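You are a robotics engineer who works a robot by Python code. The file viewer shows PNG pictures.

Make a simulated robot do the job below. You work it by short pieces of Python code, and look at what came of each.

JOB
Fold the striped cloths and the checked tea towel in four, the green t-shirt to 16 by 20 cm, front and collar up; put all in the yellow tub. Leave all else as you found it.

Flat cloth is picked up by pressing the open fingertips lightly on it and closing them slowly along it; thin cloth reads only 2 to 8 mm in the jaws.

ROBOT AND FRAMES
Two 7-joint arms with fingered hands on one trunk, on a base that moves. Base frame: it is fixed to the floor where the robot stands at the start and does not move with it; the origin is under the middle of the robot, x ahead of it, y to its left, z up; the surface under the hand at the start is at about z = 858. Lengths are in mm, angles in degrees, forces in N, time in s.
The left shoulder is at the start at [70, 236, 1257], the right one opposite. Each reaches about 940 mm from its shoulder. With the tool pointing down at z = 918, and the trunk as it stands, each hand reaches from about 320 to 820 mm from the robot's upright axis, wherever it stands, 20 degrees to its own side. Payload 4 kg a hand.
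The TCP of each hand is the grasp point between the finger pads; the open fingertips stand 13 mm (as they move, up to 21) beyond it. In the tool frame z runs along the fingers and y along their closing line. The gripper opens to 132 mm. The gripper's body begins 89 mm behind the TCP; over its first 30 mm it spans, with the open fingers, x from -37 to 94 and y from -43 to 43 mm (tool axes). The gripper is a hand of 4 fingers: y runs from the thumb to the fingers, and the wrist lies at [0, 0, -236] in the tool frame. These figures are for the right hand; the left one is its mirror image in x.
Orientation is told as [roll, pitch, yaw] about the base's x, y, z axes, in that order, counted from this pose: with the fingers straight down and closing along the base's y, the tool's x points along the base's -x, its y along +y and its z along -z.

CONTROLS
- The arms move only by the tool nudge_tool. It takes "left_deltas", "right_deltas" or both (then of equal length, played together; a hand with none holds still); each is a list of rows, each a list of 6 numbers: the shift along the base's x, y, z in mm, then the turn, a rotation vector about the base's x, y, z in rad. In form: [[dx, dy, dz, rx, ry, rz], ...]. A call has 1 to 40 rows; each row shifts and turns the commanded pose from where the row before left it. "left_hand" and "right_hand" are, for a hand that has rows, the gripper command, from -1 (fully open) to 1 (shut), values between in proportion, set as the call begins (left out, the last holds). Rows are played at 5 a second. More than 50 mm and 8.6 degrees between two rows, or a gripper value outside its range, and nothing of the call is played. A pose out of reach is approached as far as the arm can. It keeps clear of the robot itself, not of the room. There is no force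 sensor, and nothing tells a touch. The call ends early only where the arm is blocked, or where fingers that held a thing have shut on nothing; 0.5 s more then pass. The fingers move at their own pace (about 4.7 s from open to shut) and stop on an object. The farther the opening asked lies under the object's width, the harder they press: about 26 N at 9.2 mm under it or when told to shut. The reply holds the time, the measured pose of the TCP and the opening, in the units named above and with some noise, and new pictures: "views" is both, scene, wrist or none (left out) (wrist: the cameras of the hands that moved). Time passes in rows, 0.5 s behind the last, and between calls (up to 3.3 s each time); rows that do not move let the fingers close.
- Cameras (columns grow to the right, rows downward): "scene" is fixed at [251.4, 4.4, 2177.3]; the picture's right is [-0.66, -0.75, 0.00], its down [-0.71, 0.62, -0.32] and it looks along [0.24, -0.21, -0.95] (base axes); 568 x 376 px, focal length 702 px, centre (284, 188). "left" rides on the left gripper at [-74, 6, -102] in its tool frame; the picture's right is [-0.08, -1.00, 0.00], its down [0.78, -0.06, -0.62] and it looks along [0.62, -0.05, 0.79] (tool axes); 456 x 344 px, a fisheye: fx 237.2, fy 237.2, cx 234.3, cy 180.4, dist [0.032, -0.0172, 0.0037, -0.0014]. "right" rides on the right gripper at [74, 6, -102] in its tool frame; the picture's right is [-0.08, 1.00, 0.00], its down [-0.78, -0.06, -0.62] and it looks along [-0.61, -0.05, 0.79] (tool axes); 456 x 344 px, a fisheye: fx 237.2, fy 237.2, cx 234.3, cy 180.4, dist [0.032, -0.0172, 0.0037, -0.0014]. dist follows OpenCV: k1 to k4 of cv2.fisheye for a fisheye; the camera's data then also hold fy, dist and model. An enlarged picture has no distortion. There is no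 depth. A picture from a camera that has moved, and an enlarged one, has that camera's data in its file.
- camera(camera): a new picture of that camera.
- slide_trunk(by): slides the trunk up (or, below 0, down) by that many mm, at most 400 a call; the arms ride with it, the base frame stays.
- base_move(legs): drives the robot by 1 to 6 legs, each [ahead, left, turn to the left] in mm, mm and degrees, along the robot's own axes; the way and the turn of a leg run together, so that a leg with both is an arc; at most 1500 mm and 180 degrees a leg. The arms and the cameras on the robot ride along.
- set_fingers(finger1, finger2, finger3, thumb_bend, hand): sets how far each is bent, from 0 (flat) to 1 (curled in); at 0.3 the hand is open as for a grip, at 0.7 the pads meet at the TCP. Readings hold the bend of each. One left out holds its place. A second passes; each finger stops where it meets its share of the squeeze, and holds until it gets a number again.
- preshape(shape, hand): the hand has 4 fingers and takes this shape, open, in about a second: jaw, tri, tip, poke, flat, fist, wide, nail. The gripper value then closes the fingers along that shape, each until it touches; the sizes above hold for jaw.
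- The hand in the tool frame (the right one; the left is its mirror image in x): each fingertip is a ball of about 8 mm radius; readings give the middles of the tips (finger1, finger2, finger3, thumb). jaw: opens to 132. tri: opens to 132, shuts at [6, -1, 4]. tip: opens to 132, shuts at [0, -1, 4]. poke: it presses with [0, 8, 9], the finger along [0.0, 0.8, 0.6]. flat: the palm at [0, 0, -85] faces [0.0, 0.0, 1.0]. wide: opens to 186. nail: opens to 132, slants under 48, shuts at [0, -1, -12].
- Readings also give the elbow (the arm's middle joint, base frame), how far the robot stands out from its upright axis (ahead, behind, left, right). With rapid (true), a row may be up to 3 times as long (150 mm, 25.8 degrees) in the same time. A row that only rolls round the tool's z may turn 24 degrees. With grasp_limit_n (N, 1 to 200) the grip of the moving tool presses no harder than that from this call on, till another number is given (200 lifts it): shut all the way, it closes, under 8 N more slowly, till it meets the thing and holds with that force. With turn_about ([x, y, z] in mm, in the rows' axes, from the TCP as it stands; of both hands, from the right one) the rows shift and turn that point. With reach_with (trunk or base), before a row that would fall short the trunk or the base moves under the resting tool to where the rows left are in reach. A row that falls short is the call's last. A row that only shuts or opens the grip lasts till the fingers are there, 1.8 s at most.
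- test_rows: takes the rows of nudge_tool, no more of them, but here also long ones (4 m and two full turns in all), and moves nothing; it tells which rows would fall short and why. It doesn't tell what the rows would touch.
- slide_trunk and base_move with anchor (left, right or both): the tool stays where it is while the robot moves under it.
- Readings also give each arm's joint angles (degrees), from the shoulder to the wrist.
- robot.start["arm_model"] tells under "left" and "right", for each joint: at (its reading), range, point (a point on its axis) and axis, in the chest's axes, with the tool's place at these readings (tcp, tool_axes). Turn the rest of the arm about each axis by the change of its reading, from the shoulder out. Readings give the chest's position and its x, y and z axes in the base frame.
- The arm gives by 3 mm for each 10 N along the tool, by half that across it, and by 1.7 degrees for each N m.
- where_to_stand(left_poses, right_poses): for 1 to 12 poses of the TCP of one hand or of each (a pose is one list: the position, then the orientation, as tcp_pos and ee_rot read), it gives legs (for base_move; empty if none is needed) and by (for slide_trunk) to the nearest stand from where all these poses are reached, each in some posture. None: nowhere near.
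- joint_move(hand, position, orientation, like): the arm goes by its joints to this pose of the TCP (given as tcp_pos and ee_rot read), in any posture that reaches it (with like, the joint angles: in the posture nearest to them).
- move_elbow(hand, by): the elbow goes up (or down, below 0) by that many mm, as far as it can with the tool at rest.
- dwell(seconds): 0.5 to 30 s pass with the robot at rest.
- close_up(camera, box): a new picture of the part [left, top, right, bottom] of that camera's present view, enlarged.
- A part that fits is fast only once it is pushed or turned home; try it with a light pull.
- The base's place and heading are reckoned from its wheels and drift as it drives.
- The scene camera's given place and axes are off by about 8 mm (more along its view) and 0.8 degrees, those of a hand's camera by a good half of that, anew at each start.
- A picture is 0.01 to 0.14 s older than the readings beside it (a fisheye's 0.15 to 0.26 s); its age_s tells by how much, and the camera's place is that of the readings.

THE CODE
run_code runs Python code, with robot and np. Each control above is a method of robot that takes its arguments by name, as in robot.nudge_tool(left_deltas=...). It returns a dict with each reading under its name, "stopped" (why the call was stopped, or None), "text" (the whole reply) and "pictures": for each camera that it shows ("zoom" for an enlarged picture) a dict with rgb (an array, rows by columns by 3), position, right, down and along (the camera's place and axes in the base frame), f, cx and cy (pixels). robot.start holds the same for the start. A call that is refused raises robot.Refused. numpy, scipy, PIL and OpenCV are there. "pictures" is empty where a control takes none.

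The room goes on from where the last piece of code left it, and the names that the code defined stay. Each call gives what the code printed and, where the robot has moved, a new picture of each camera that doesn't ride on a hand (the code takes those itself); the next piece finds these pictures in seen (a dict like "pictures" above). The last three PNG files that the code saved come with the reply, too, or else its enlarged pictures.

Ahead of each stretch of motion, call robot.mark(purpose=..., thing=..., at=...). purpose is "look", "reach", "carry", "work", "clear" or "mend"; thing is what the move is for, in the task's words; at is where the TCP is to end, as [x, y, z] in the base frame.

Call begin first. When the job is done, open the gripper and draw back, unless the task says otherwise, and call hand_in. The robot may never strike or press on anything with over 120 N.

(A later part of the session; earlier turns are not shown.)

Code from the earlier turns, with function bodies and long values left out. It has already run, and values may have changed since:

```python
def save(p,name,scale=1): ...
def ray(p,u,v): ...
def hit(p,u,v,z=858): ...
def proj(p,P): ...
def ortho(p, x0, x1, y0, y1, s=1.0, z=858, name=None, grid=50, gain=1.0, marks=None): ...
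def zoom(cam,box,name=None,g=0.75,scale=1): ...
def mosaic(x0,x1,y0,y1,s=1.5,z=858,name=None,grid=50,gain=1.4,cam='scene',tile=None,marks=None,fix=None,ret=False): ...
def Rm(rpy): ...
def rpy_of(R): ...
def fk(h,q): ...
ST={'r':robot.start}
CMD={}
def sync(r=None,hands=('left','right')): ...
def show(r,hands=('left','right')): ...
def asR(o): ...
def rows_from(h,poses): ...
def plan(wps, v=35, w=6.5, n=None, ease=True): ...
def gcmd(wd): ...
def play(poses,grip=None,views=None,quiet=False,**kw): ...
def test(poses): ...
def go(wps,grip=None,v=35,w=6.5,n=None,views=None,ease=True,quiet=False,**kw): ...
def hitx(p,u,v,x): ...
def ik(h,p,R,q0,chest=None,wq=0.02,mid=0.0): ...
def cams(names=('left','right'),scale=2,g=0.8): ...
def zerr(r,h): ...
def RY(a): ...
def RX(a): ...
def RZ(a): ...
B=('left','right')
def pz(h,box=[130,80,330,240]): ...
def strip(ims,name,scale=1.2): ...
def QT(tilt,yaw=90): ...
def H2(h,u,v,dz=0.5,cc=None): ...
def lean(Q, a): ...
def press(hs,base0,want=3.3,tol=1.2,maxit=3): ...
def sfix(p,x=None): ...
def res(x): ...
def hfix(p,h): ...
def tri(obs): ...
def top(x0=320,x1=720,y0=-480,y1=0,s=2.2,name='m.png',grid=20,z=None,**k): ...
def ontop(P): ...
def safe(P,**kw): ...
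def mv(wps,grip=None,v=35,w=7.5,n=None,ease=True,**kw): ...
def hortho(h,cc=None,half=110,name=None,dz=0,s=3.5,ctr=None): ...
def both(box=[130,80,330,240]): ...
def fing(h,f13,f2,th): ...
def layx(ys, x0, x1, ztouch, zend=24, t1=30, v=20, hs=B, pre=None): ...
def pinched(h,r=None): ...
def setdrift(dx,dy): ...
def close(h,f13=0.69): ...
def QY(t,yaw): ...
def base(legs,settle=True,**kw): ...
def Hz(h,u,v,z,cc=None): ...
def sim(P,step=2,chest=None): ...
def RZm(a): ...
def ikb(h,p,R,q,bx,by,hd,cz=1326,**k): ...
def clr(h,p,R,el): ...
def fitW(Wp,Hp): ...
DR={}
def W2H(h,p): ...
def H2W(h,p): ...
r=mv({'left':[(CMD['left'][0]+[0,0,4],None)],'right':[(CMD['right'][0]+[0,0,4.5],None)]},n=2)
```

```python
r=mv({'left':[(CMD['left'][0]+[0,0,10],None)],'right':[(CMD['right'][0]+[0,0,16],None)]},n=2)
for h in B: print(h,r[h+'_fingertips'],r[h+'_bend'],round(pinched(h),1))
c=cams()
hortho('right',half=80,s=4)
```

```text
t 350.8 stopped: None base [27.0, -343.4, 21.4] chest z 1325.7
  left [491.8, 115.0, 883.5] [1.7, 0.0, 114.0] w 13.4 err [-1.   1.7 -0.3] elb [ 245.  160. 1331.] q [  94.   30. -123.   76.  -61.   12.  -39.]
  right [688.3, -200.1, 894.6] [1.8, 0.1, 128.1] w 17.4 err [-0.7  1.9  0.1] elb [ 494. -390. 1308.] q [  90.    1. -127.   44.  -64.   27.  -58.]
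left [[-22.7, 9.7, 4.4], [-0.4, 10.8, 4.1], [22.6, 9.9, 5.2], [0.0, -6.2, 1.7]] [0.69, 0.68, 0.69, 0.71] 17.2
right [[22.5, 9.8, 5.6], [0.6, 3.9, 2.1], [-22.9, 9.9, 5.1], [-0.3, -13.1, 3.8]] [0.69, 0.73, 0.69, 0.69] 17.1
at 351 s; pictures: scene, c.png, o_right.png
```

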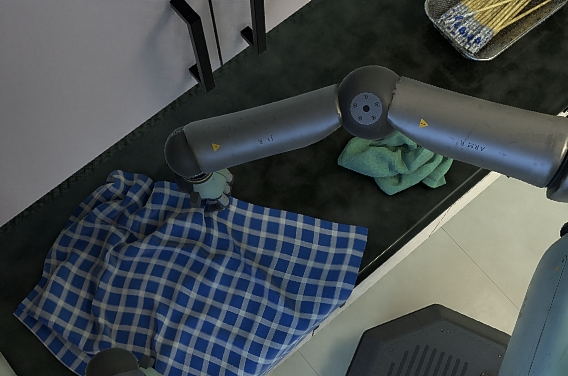

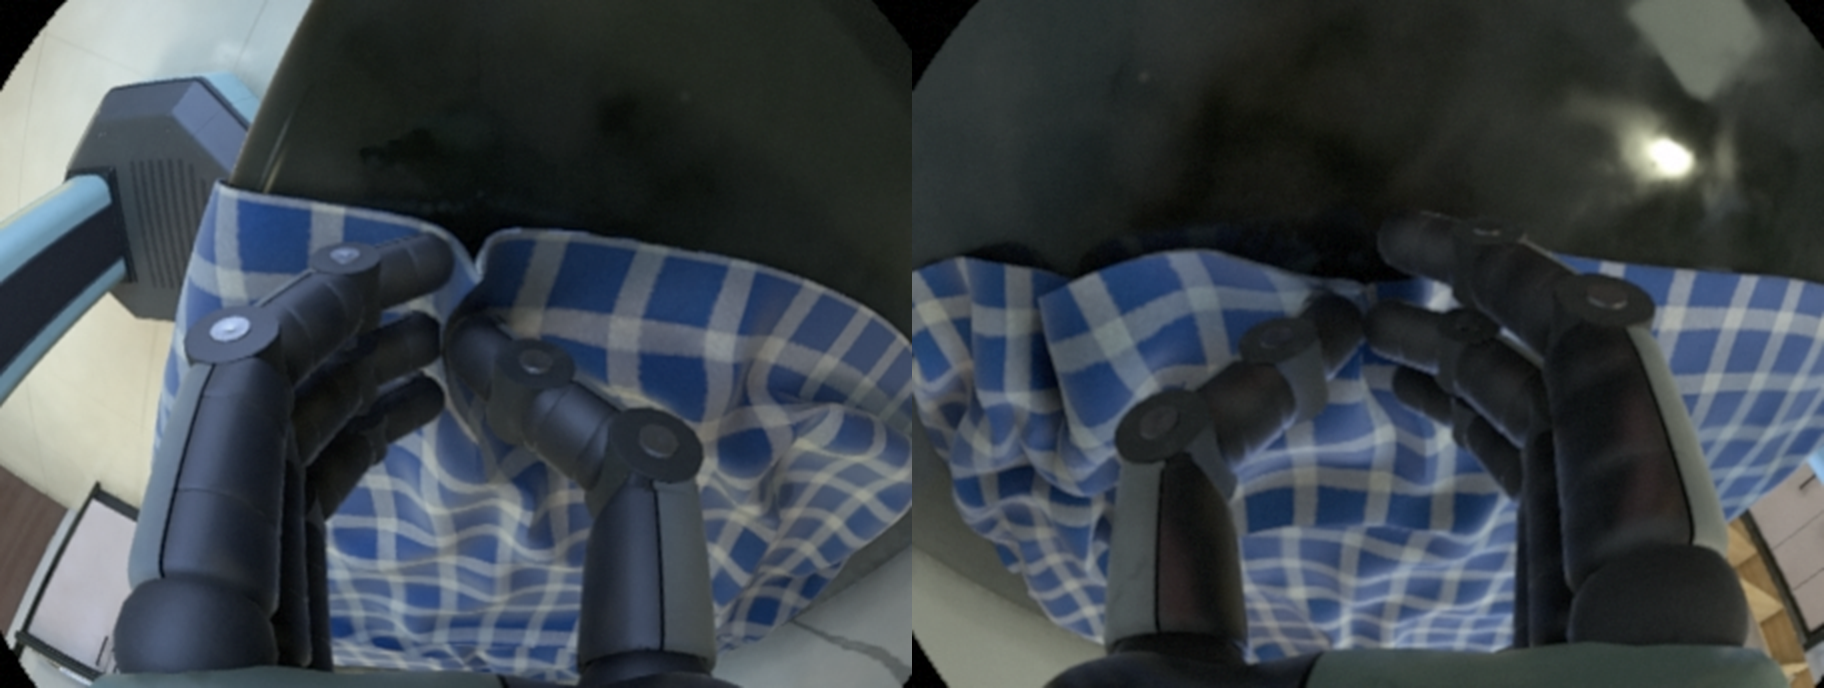

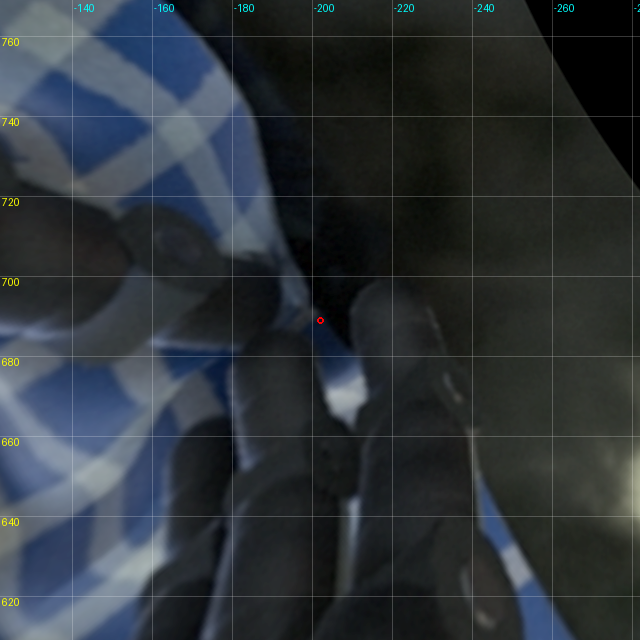

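```python
robot.mark(purpose="mend",thing="checked tea towel: deeper pinch at the right edge",at=[675,-185,878])
r=robot.nudge_tool(right_deltas=[[0]*6]*2,right_hand=gcmd(60)); ST['r']=r
r=mv({'right':[([676,-186,903],None)]},n=3)
c=cams()
hortho('right',half=80,s=4.5)
```

```text
t 353.5 stopped: None base [27.0, -343.4, 21.4] chest z 1325.7
  right [675.2, -184.1, 902.4] [1.7, 0.2, 128.1] w 59.2 err [-0.8  1.9 -0.6] elb [ 492. -384. 1314.] q [  91.    0. -126.   46.  -65.   26.  -56.]
at 354 s; pictures: scene, c.png, o_right.png
```

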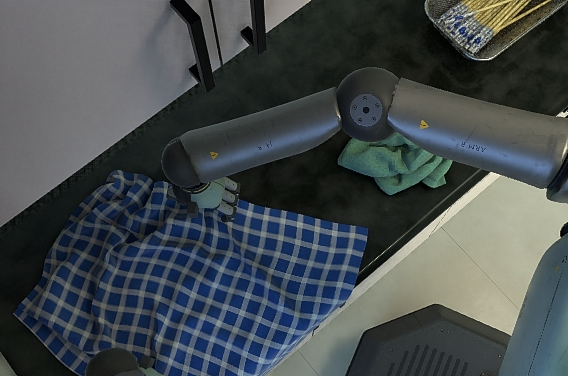

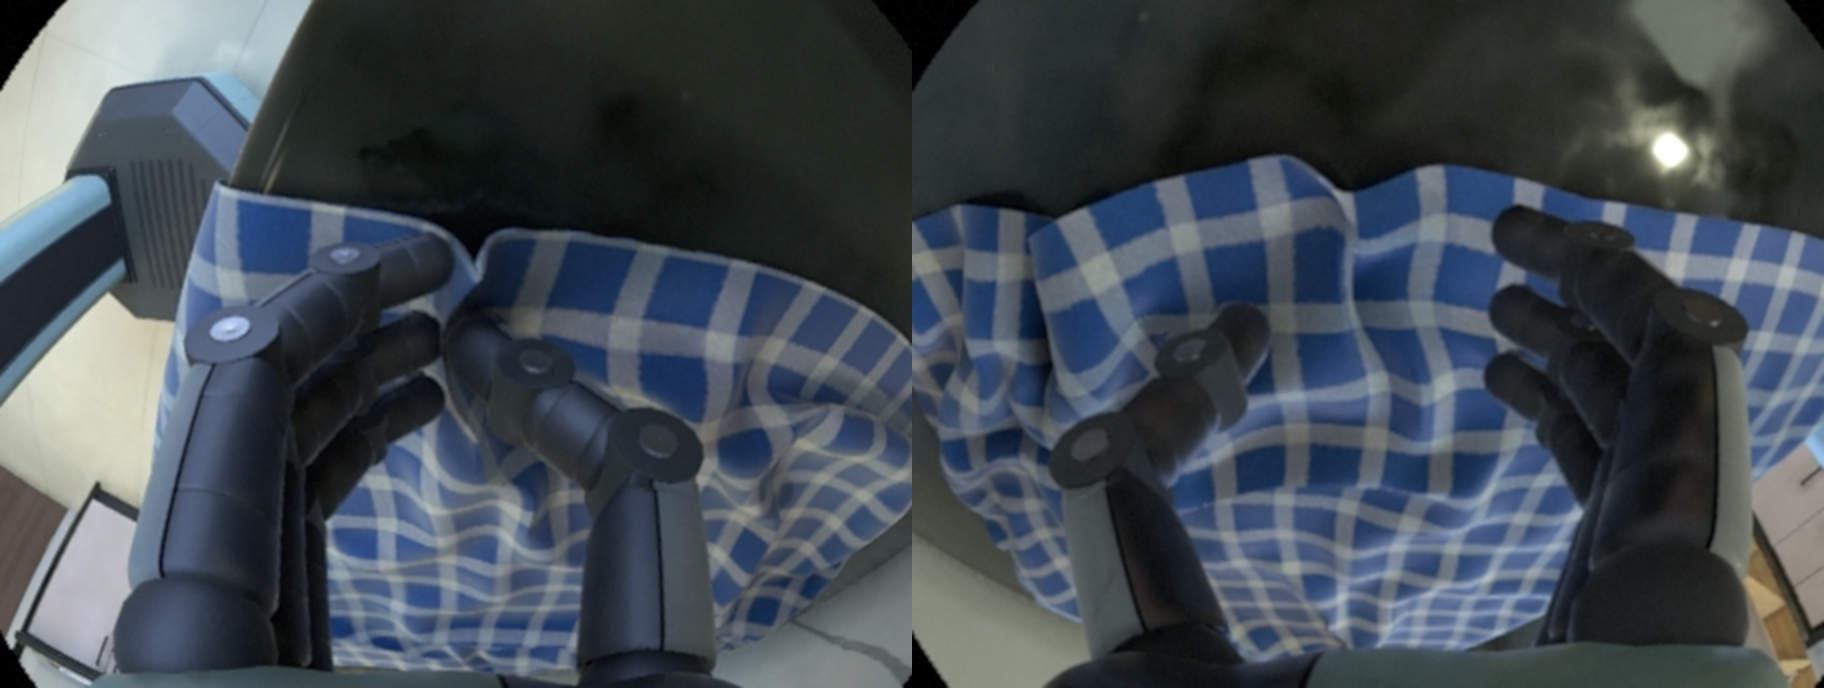

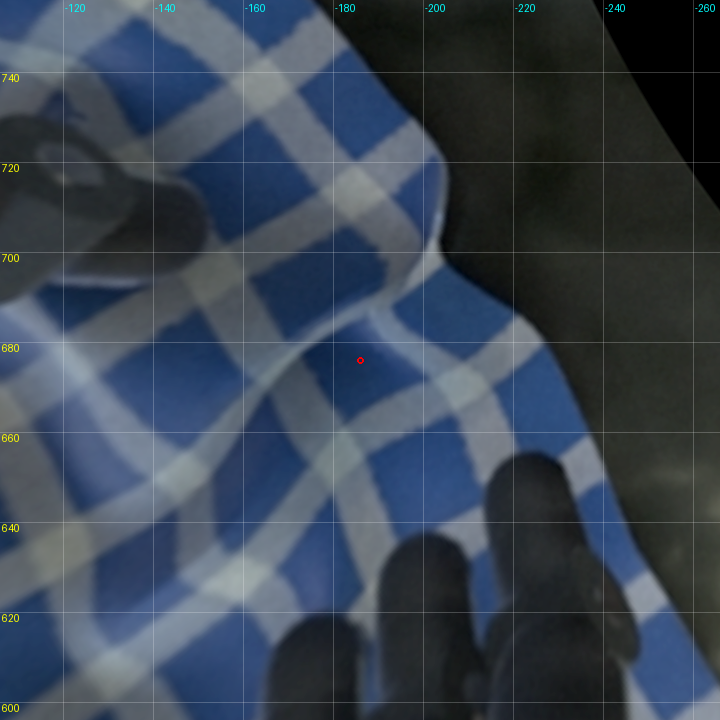

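```python
r=mv({'right':[([679,-184,890],None),([679,-184,875.8],None)]},v=14)
print(r['right_fingertips'])
fing('right',.62,.62,.62)
a=zoom('right',[160,85,310,235],'z0.png',g=0.55,scale=1.4)
close('right')
a=zoom('right',[160,85,310,235],'z.png',g=0.55,scale=1.4)
```

```text
t 354.6 stopped: None base [27.0, -343.4, 21.4] chest z 1326.0
  right [679.4, -182.0, 878.6] [1.4, 0.1, 128.0] w 59.0 err [0.4 2.  2.8] elb [ 484. -372. 1293.] q [  88.   -2. -128.   40.  -63.   27.  -58.]
[[23.6, 37.7, 4.8], [0.7, 37.5, 5.8], [-22.8, 37.3, 4.7], [-0.6, -39.4, 3.0]]
right 355.6 None [[22.7, 21.8, 4.6], [0.2, 22.2, 5.1], [-22.9, 21.7, 5.0], [0.2, -23.3, 3.6]] [0.62, 0.61, 0.61, 0.61] zerr 3.0
right 356.8 None [[22.9, 9.8, 6.4], [-0.6, 9.7, 4.8], [-22.9, 9.8, 4.9], [-0.2, -8.2, 2.0]] [0.69, 0.69, 0.69, 0.7] zerr 2.8
at 357 s; pictures: scene, z0.png, z.png
```

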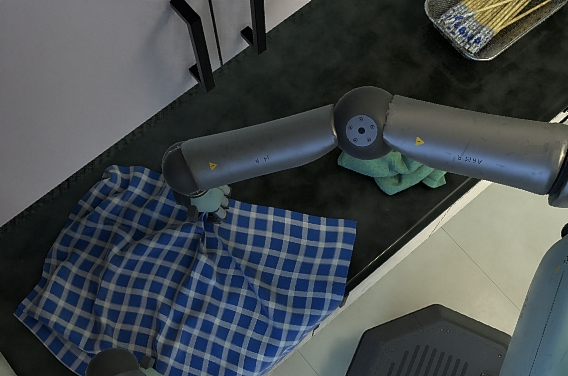

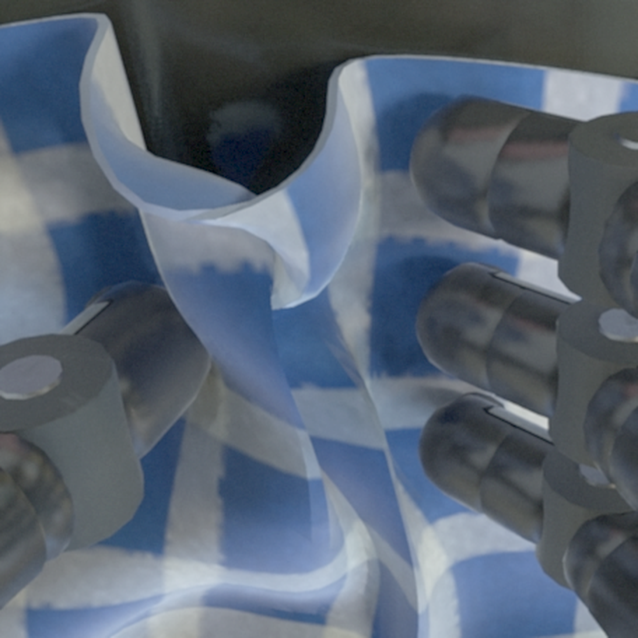

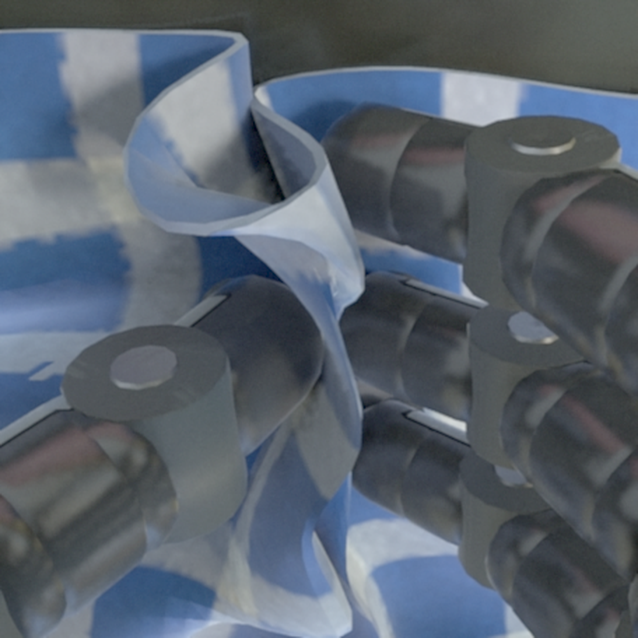

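```python
def R2H(f,l,z,h,b=None):
    b=b or ST['r']['robot x, y, heading']; v=RZm(b[2])@np.array([f,l,0.])
    return np.array([b[0]+v[0],b[1]+v[1],z+(7 if h=='right' else 0)])
def QH(t,hd,yaw=90): return RZm(hd)@QT(t,yaw)
def simb(P,b=None,cz=None,step=2,q0=None):
    b=b or ST['r']['robot x, y, heading']; cz=cz or ST['r']['chest position'][2]; out={}
    for h in P:
        q=(q0 or {}).get(h,ST['r'][h+'_joint angles'])
        for i,(p,R) in enumerate(P[h]):
            q,e,el=ikb(h,p,R,q,b[0],b[1],b[2],cz)
            if i%step==step-1 or i==len(P[h])-1:
                print(h,np.round(p).astype(int),np.round(q).astype(int),round(e,1),'elbW',H2W(h,el).astype(int),'wtopW',H2W(h,p-R[:,2]*330).astype(int))
        out[h]=q
    return out
hd=21.4
WP={'left':[([493,118,915],None),([488,124,1000],QH(8,25)),(R2H(585,275,1130,'left'),QH(25,hd+2)),(R2H(550,262,1250,'left'),QH(42,hd))],
    'right':[([680,-186,912],QH(0,35)),([668,-212,995],QH(8,28)),(R2H(610,-118,1118,'right'),QH(25,hd+2)),(R2H(550,-132,1238,'right'),QH(42,hd))]}
P=plan(WP,v=26)
print([round(np.linalg.norm(a[0]-b[0]-[0,0,-7])) for a,b in zip(P['left'],P['right'])])
test(P); qq=simb(P,step=3)
```

```text
[353, 356, 362, 370, 378, 383, 386, 388, 390, 392, 394, 396, 397, 396, 396, 395, 394]
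every row is in reach
left [493 120 934] [  99   32 -122   79  -64   12  -39] 0.0 elbW [ 191  191 1358] wtopW [ 451  157 1264]
left [ 487  124 1009] [ 108   40 -120   94  -66    5  -33] 0.0 elbW [ 144  214 1399] wtopW [ 402  138 1334]
left [ 479  126 1083] [ 117   47 -117  107  -69   -1  -29] 0.0 elbW [  95  228 1428] wtopW [ 345  116 1395]
left [ 467  125 1155] [ 125   53 -114  117  -72   -5  -26] 0.0 elbW [  49  235 1447] wtopW [ 287   93 1445]
left [ 451  110 1223] [ 132   57 -110  127  -75   -8  -21] 0.0 elbW [  14  236 1461] wtopW [ 229   61 1482]
left [ 443  101 1250] [ 136   58 -109  130  -77   -9  -19] 0.0 elbW [   2  234 1468] wtopW [ 205   46 1495]
right [ 679 -190  932] [  94    5 -122   53  -65   20  -50] 0.0 elbW [ 489 -372 1328] wtopW [ 645 -147 1254]
right [ 666 -214 1004] [ 102   18 -115   78  -66    9  -35] 0.0 elbW [ 507 -448 1381] wtopW [ 598 -191 1322]
right [ 651 -224 1078] [ 110   26 -111   95  -69    0  -24] 0.0 elbW [ 502 -497 1423] wtopW [ 534 -225 1383]
right [ 630 -236 1150] [ 118   30 -108  109  -73   -6  -13] 0.0 elbW [ 488 -532 1459] wtopW [ 467 -258 1433]
right [ 601 -256 1218] [ 126   34 -104  122  -78   -9   -3] 0.0 elbW [ 467 -563 1494] wtopW [ 396 -296 1470]
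right [ 587 -266 1245] [ 130   35 -102  127  -80   -9    2] 0.0 elbW [ 456 -574 1508] wtopW [ 366 -312 1483]
at 357 s; pictures: scene
```

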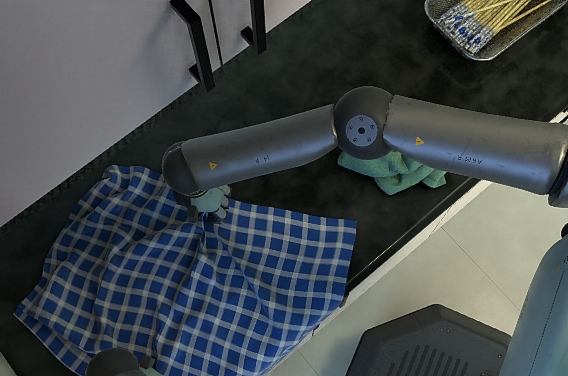

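```python
robot.mark(purpose="work",thing="checked tea towel: first fold",at=[440,20,883])
r=safe(P)
for h in B: print(h,round(pinched(h),1))
c=cams()
```

```text
t 361.2 stopped: None base [27.0, -343.4, 21.4] chest z 1324.7
  left [442.0, 102.1, 1250.6] [-41.7, -0.1, 111.5] w 13.4 err [-1.5  1.   0.6] elb [  41.  218. 1480.] q [ 140.   57. -113.  132.  -76.   -7.  -17.]
  right [585.9, -264.5, 1245.0] [-41.8, 0.1, 111.5] w 14.5 err [-1.3  1.2  0. ] elb [ 430. -612. 1550.] q [ 140.   33. -112.  129.  -72.   -6.    3.]
left 17.2
right 18.1
at 362 s; pictures: scene, c.png
```

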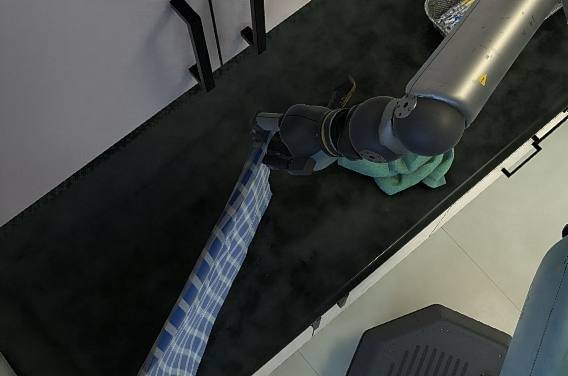

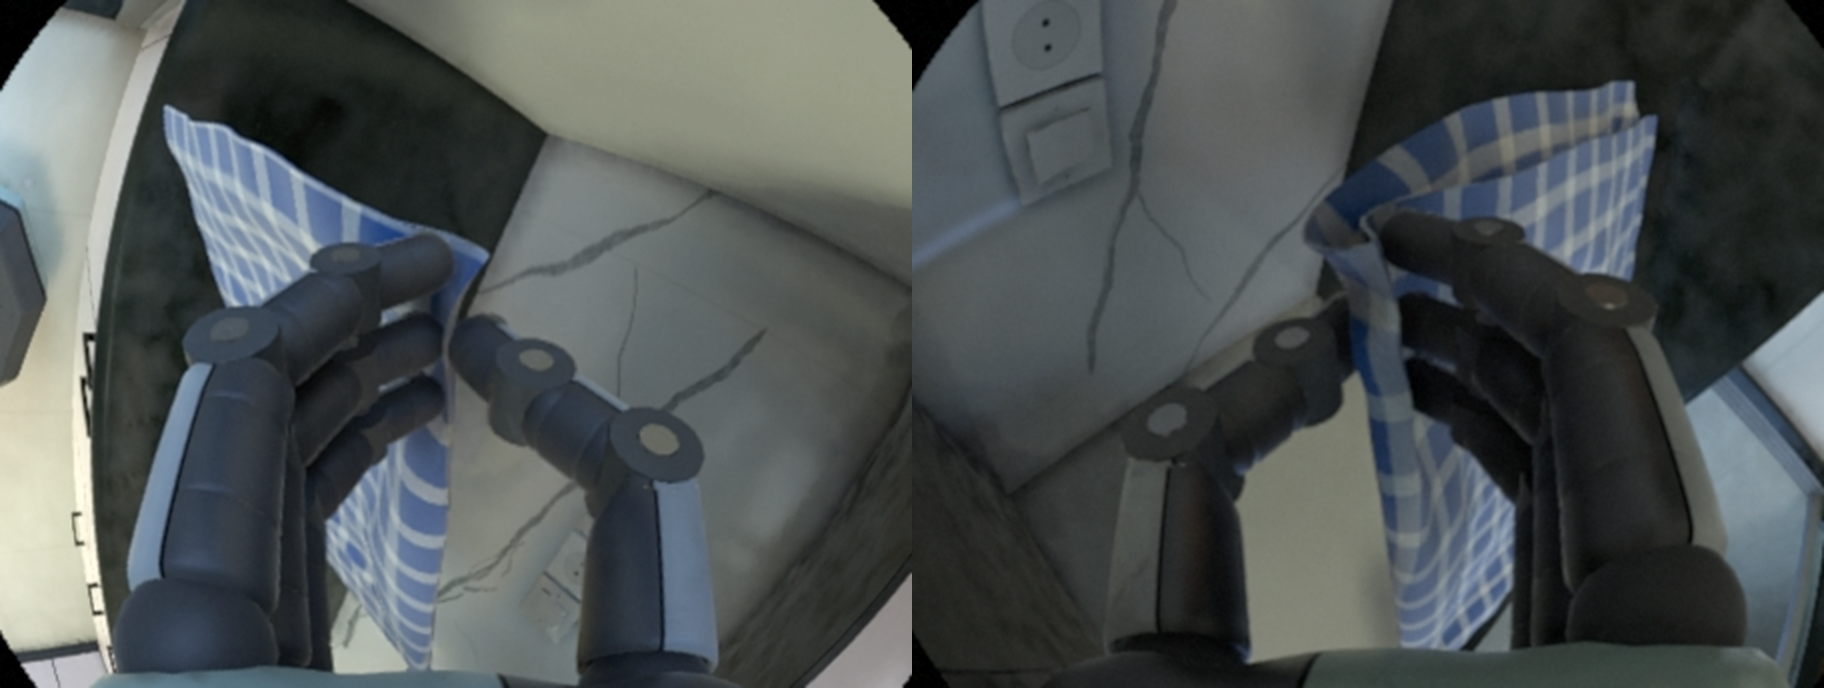

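```python
a=zoom('right',[230,25,390,145],'z.png',g=0.55,scale=2)
b=zoom('left',[70,40,200,160],'z2.png',g=0.65,scale=2)
d=zoom('scene',[110,130,330,376],'z3.png',g=0.65,scale=2.4)
```

```text
at 364 s; pictures: z.png, z2.png, z3.png
```

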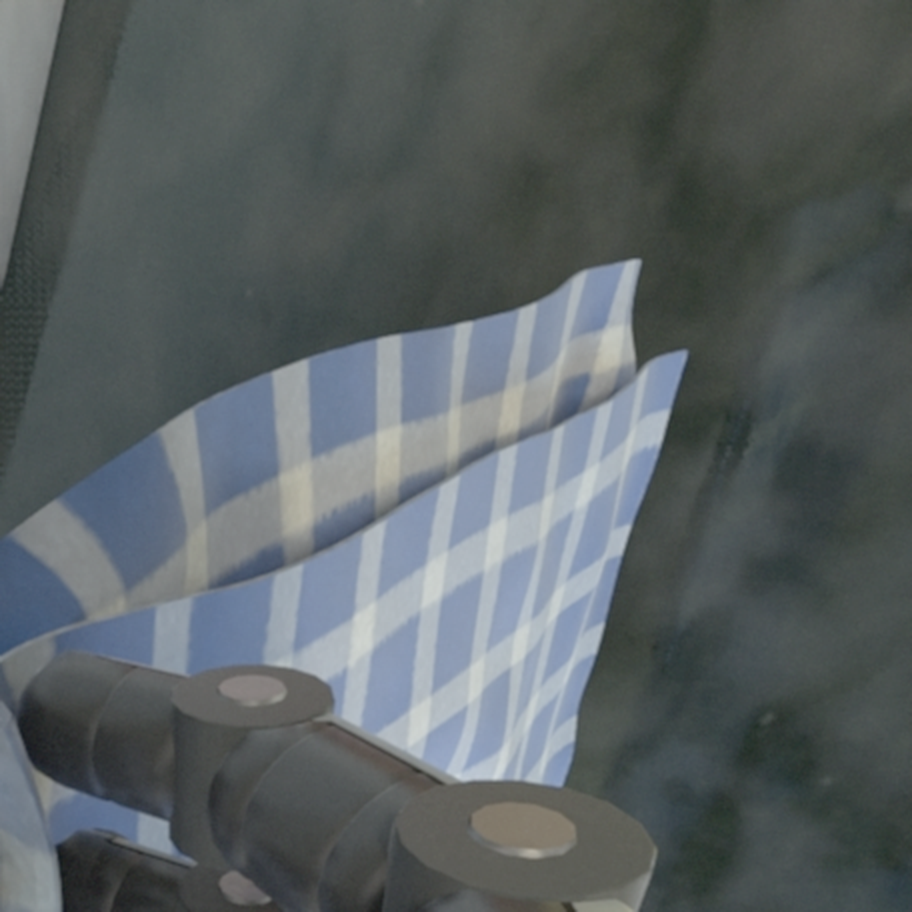

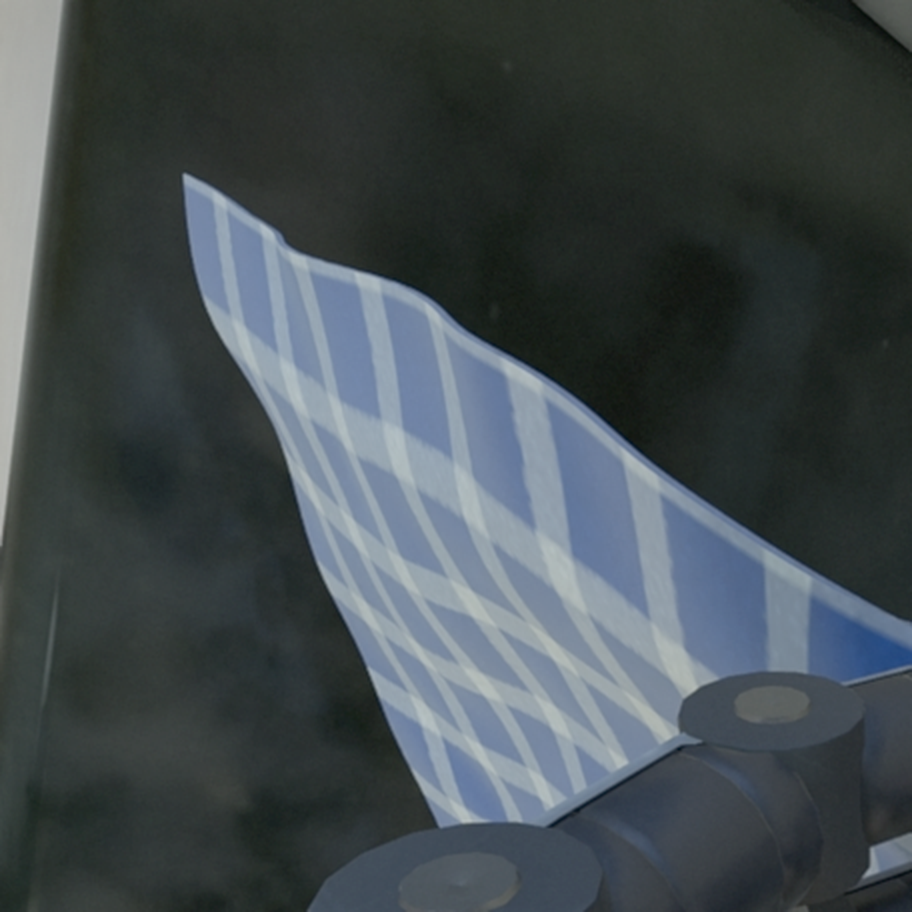

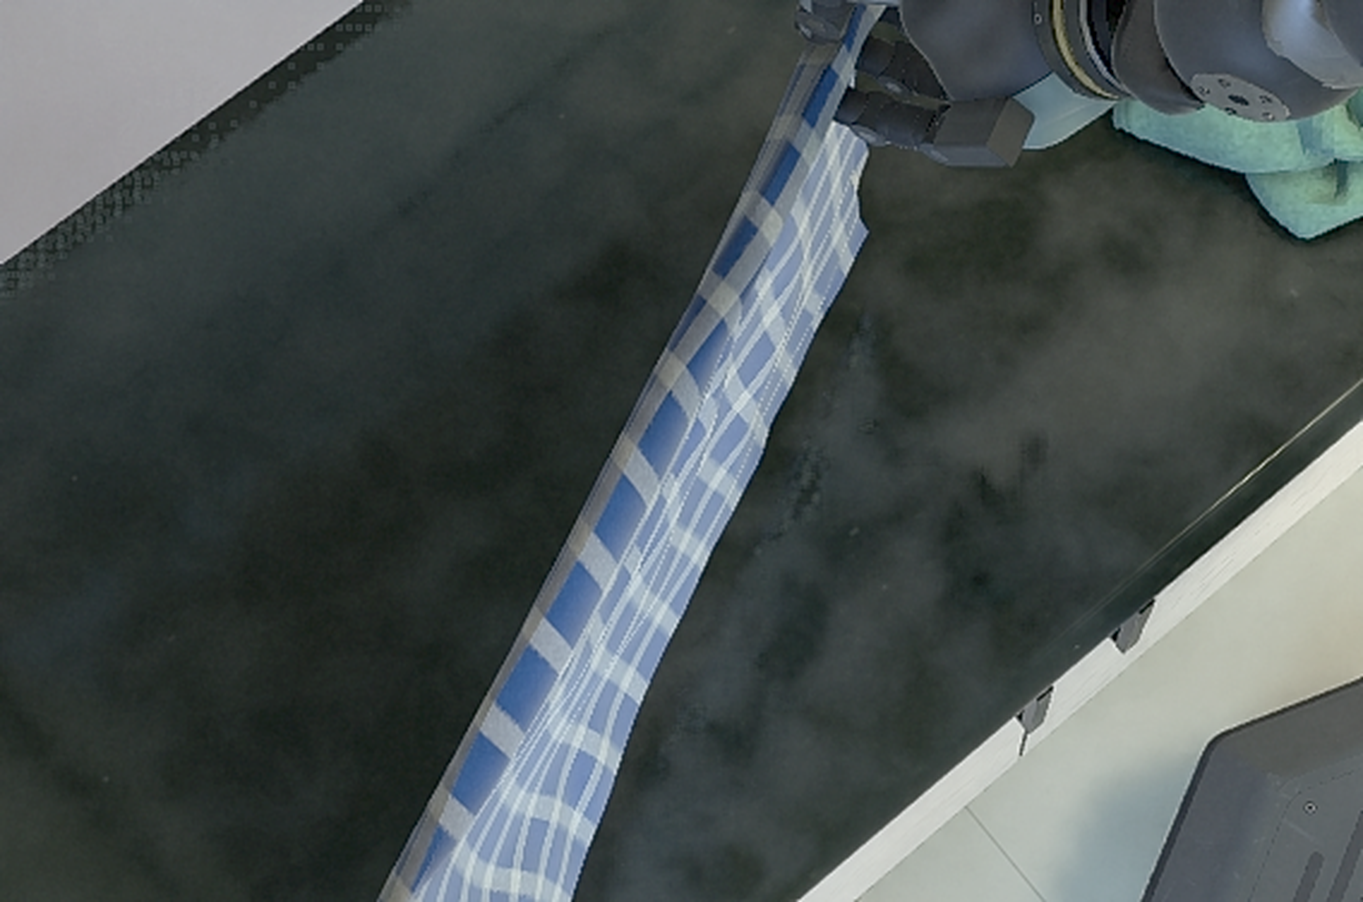

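```python
print('base world',H2W('left',[27,-343.4,0]))
r=base([[0,-8,-24.3]])
c=cams()
p=sfix(robot.camera(camera='scene')['pictures']['scene'])
z=zoom('scene',[200,0,568,376],'z.png',scale=2)
```

```text
base world [  13.7 -327.8    0. ]
t 365.5 stopped: None base [27.6, -347.1, -2.3] chest z 1324.7
  left [584.9, -109.8, 1250.0] [-41.9, 0.2, 87.8] w 13.4 err [0. 0. 0.] elb [ 263.  157. 1479.] q [ 140.   58. -113.  132.  -75.   -7.  -17.]
  right [569.2, -503.7, 1244.8] [-41.8, 0.1, 87.8] w 14.5 err [0. 0. 0.] elb [ 287. -760. 1550.] q [ 140.   33. -112.  129.  -72.   -6.    3.]
at 367 s; pictures: scene, c.png, z.png
```

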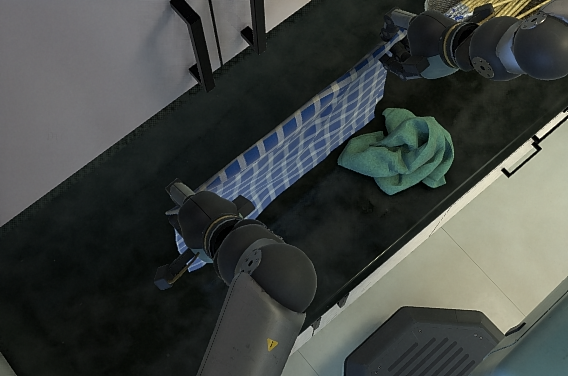

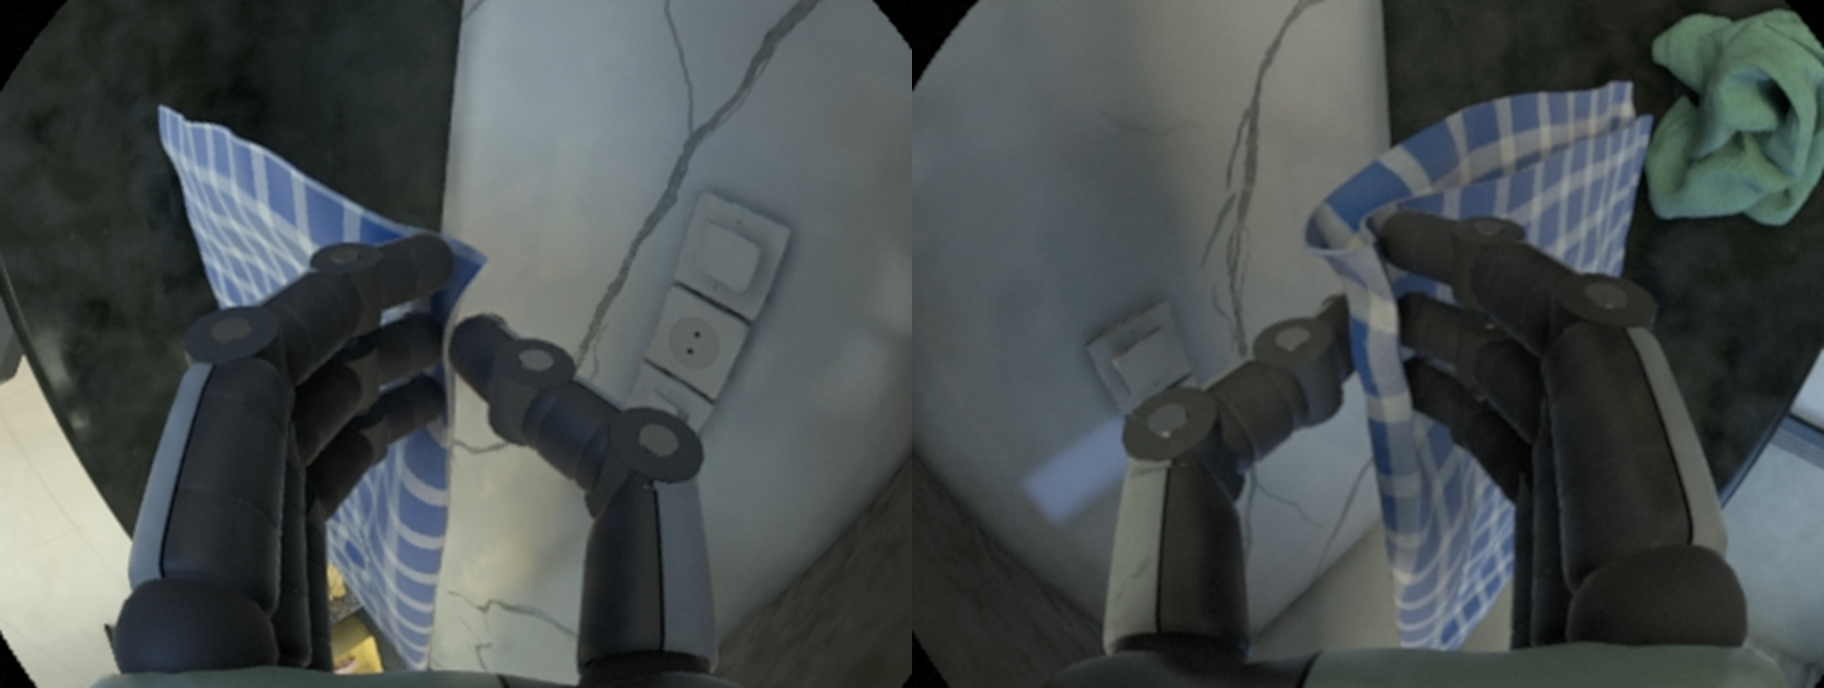

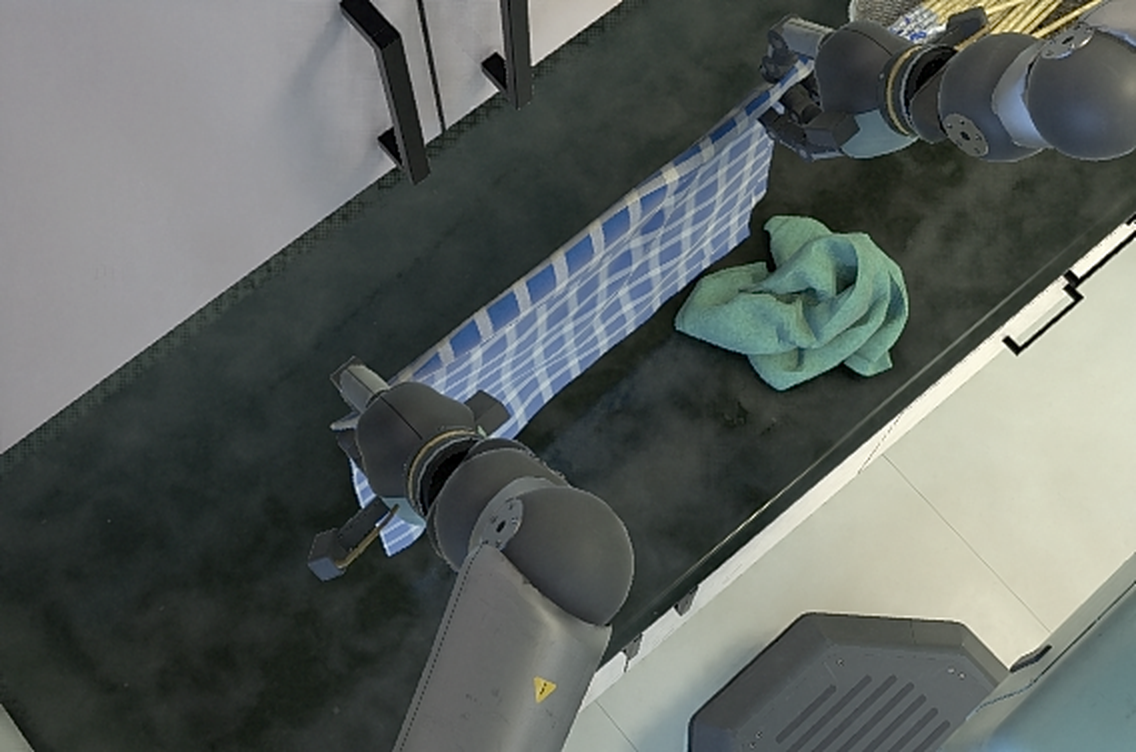

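```python
pr=hit(p,393.5,42.5,1238); pl=hit(p,176,209,1250)
print(np.round(pr),np.round(pl), H2W('right',CMD['right'][0]),H2W('left',CMD['left'][0]))
for h,uv in (('left',[(466,10),(447,200)]),('right',[(1383,10),(1392,140)])):
    for a in uv: print(h,'wall foot',H2(h,*a),H2W(h,H2(h,*a)))
print('shirt tip',H2W('right',Hz('right',1668,217,880)))
```

```text
[ 560. -479. 1238.] [ 566.  -65. 1250.] [ 561.5 -459.9 1237.8] [ 558.8  -65.7 1250. ]
left wall foot [923.8 -10.7 859. ] [892.1  50.8 859. ]
left wall foot [ 905.7 -258.9  859. ] [ 886.9 -198.   859. ]
right wall foot [ 888.6 -631.2  866. ] [ 887.1 -570.8  859. ]
right wall foot [ 896.6 -468.3  866. ] [ 886.6 -407.7  859. ]
shirt tip [ 547.2 -395.4  880. ]
at 367 s; pictures: none, as the robot has not moved
```

```python
th=DR['th']
ys={'left':48,'right':-346}
prof=[(680,1222,48),(762,1182,52),(738,1151,50),(684,1106,45),(565,990,36),(447,884,28)]
W={h:[(W2H(h,[x,ys[h]-(25 if i==0 else 0),z-((12 if z>1000 else (8 if z>900 else 0)) if h=='right' else 0)]),QH(t,th)) for i,(x,z,t) in enumerate(prof)] for h in B}
P=plan(W,v=24)
print(len(P['left']),[round(np.linalg.norm(a[0]-b[0])) for a,b in zip(P['left'],P['right'])])
test(P); qq=simb(P,step=3)
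```

```text
30 [394, 394, 394, 394, 394, 394, 394, 394, 394, 394, 394, 394, 394, 394, 394, 394, 394, 394, 394, 394, 394, 394, 394, 394, 394, 394, 394, 394, 394, 394]
every row is in reach
left [ 628  -73 1244] [ 136   61 -115  124  -70  -12  -30] 0.0 elbW [ 218  200 1453] wtopW [ 370  -28 1481]
left [ 687  -37 1229] [ 131   63 -118  114  -60  -15  -43] 0.0 elbW [ 223  205 1433] wtopW [ 416   11 1454]
left [ 759  -15 1207] [ 124   59 -120  101  -47  -15  -53] 0.0 elbW [ 252  193 1423] wtopW [ 475   38 1419]
left [ 783   -6 1165] [ 118   58 -122   96  -39  -16  -57] 0.0 elbW [ 266  190 1407] wtopW [ 495   48 1373]
left [ 728   -3 1116] [ 118   63 -124  105  -42  -19  -55] 0.0 elbW [ 242  208 1392] wtopW [ 458   48 1344]
left [ 675   -1 1068] [ 116   68 -127  112  -43  -22  -55] 0.0 elbW [ 220  222 1375] wtopW [ 422   48 1313]
left [ 625    2 1017] [ 114   73 -130  118  -41  -26  -56] 0.0 elbW [ 200  232 1357] wtopW [ 389   48 1276]
left [573   5 968] [ 110   76 -133  122  -39  -29  -58] 0.0 elbW [ 181  240 1340] wtopW [ 354   48 1240]
left [520   7 919] [ 106   80 -137  125  -34  -33  -62] 0.0 elbW [ 161  246 1324] wtopW [ 319   48 1203]
left [479   9 884] [ 102   82 -140  126  -29  -35  -66] 0.0 elbW [ 150  248 1314] wtopW [ 292   48 1175]
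right [ 611 -467 1239] [ 135   26 -114  120  -69  -10    2] 0.0 elbW [ 323 -685 1540] wtopW [ 372 -422 1469]
right [ 669 -431 1224] [ 129   17 -116  108  -66  -15   -1] 0.0 elbW [ 354 -637 1524] wtopW [ 416 -382 1442]
right [ 741 -408 1202] [ 123   11 -119   93  -59  -18   -8] 0.0 elbW [ 381 -598 1495] wtopW [ 475 -355 1407]
right [ 765 -400 1160] [ 118    8 -122   88  -55  -22  -10] 0.0 elbW [ 398 -580 1467] wtopW [ 495 -345 1361]
right [ 710 -397 1111] [ 116    9 -122   97  -58  -23   -2] 0.0 elbW [ 402 -585 1458] wtopW [ 458 -346 1332]
right [ 657 -394 1064] [ 114    8 -122  104  -60  -25    5] 0.0 elbW [ 408 -583 1444] wtopW [ 422 -346 1301]
right [ 606 -392 1015] [ 110    7 -123  109  -62  -28   11] 0.0 elbW [ 415 -575 1423] wtopW [ 389 -346 1267]
right [ 554 -389  968] [ 106    5 -124  113  -64  -30   18] 0.0 elbW [ 423 -561 1397] wtopW [ 354 -346 1233]
right [ 501 -386  923] [ 101    1 -126  116  -65  -33   24] 0.0 elbW [ 428 -543 1367] wtopW [ 319 -346 1200]
right [ 461 -384  891] [  97   -1 -128  118  -66  -35   29] 0.0 elbW [ 429 -528 1340] wtopW [ 292 -346 1175]
at 369 s; pictures: scene
```

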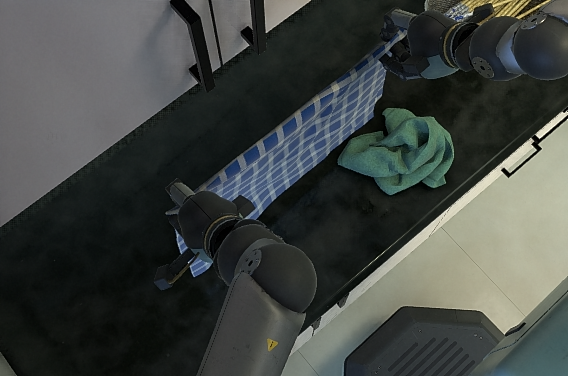

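```python
r=mv({h:W[h][:2] for h in B},v=26)
c=cams()
for h in B: print(h,round(pinched(h),1))
```

```text
t 372.6 stopped: None base [27.6, -347.1, -2.3] chest z 1324.7
  left [794.5, -7.8, 1181.5] [-51.8, 0.0, 86.9] w 13.4 err [ 0.8 -1.  -0.5] elb [ 307.  159. 1409.] q [ 118.   58. -119.   96.  -41.  -16.  -57.]
  right [776.9, -400.8, 1176.7] [-51.7, 0.1, 87.0] w 14.5 err [ 1.6 -0.5 -0.3] elb [ 397. -619. 1480.] q [ 119.    8. -121.   87.  -55.  -21.  -11.]
left 17.2
right 18.1
at 373 s; pictures: scene, c.png
```

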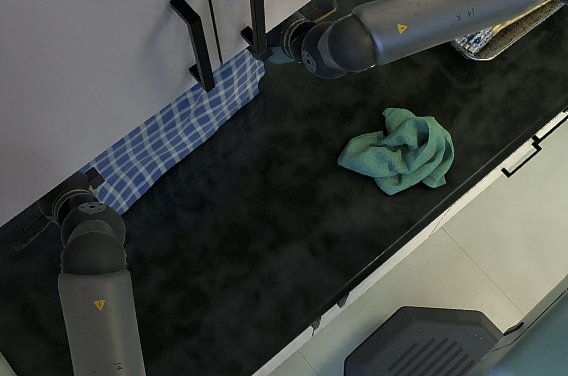

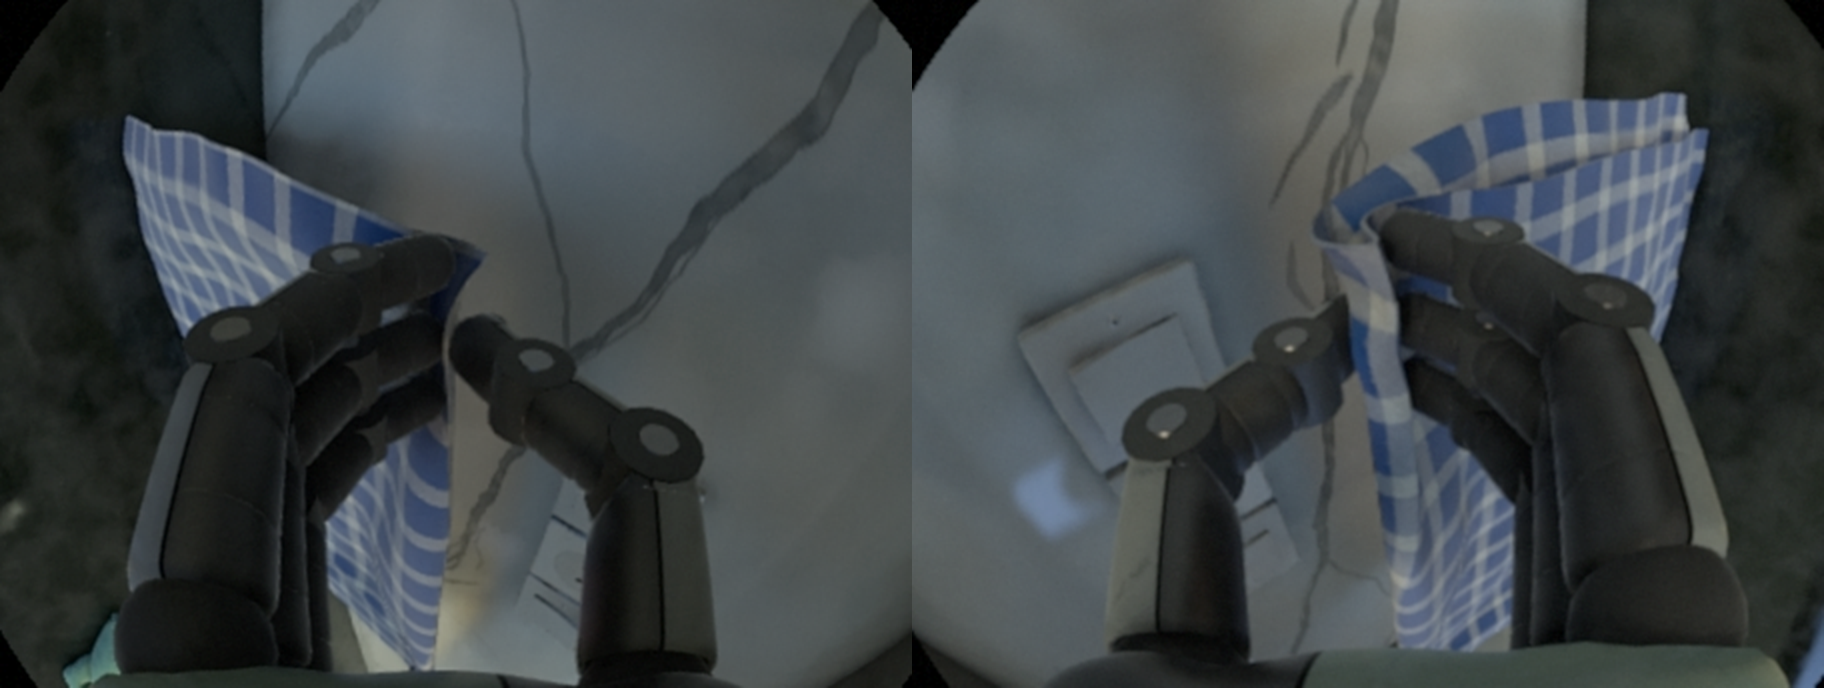

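```python
def wcam(p,h):
    q=dict(p); Rz=RZm(-DR['th'])
    q['position']=np.array(H2W(h,p['position']),float)
    for k in ('right','down','along'): q[k]=Rz@np.array(p[k])
    return q
z=zoom('scene',[80,30,290,230],'z.png',scale=2.2)
zs=sfix(z); print(z['rgb'].shape)
R_=wcam(c['right'],'right'); L_=wcam(c['left'],'left')
for zz in (860,870,880,890): print(zz,np.round(hit(R_,(1707-912)/2,65,zz)),np.round(proj(zs,hit(R_,(1707-912)/2,65,zz))*2.2),np.round(hit(L_,63.5,58,zz)),np.round(proj(zs,hit(L_,63.5,58,zz))*2.2))
```

```text
(376, 568, 3)
860 [ 778. -372.  860.] [920. 280.] [770.  85. 860.] [187. 875.]
870 [ 775. -373.  870.] [925. 273.] [768.  86. 870.] [182. 875.]
880 [ 773. -374.  880.] [929. 266.] [765.  87. 880.] [177. 875.]
890 [ 770. -376.  890.] [934. 259.] [763.  88. 890.] [173. 874.]
at 375 s; pictures: z.png
```

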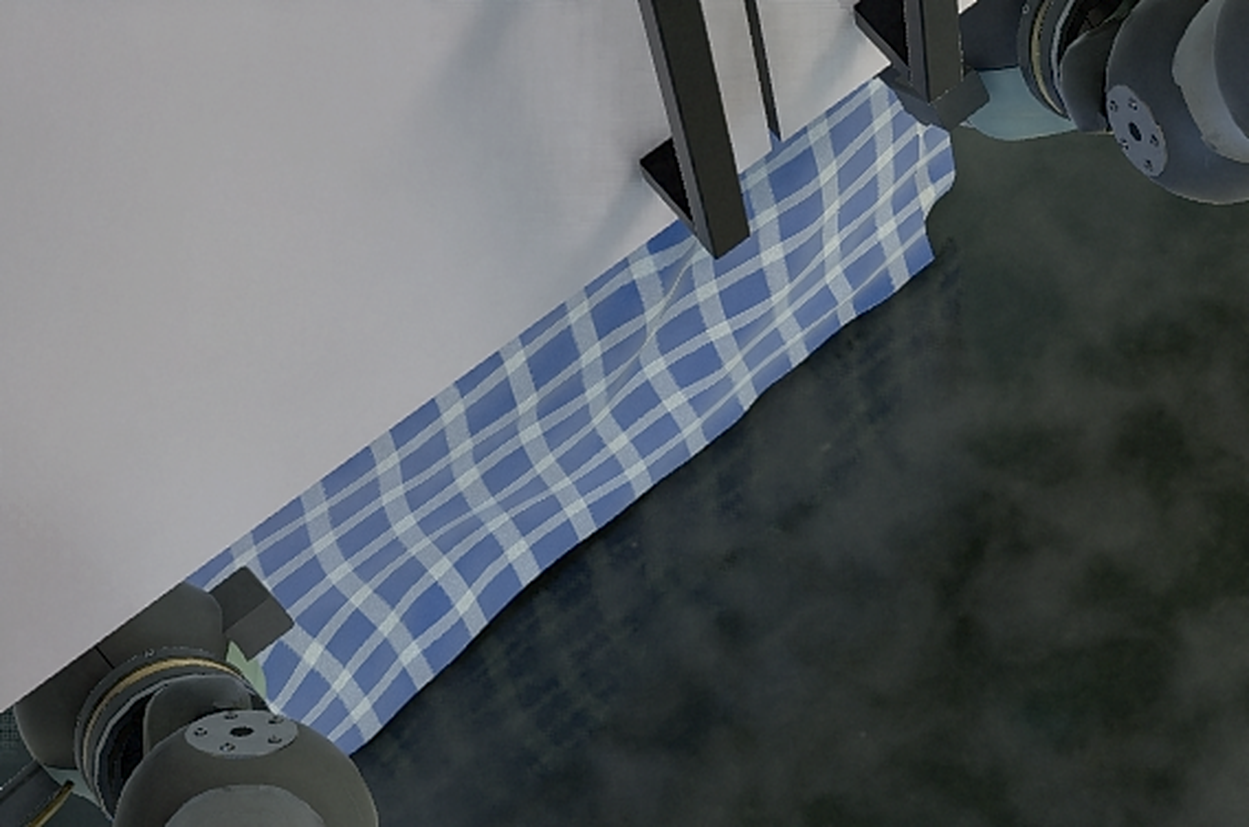

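```python
r=mv({h:W[h][2:] for h in B},v=22)
c=cams()
```

```text
t 380.0 stopped: None base [27.6, -347.1, -2.3] chest z 1323.9
  left [479.3, 8.4, 884.1] [-28.2, 0.0, 87.0] w 13.4 err [ 0.2 -1.1  0.1] elb [ 182.  226. 1305.] q [  88.   84. -126.  127.  -31.  -36.  -67.]
  right [461.3, -384.3, 891.4] [-27.9, 0.1, 87.1] w 14.3 err [ 0.6 -0.3  0.4] elb [ 434. -569. 1346.] q [  97.   -1. -127.  118.  -67.  -36.   29.]
at 380 s; pictures: scene, c.png
```

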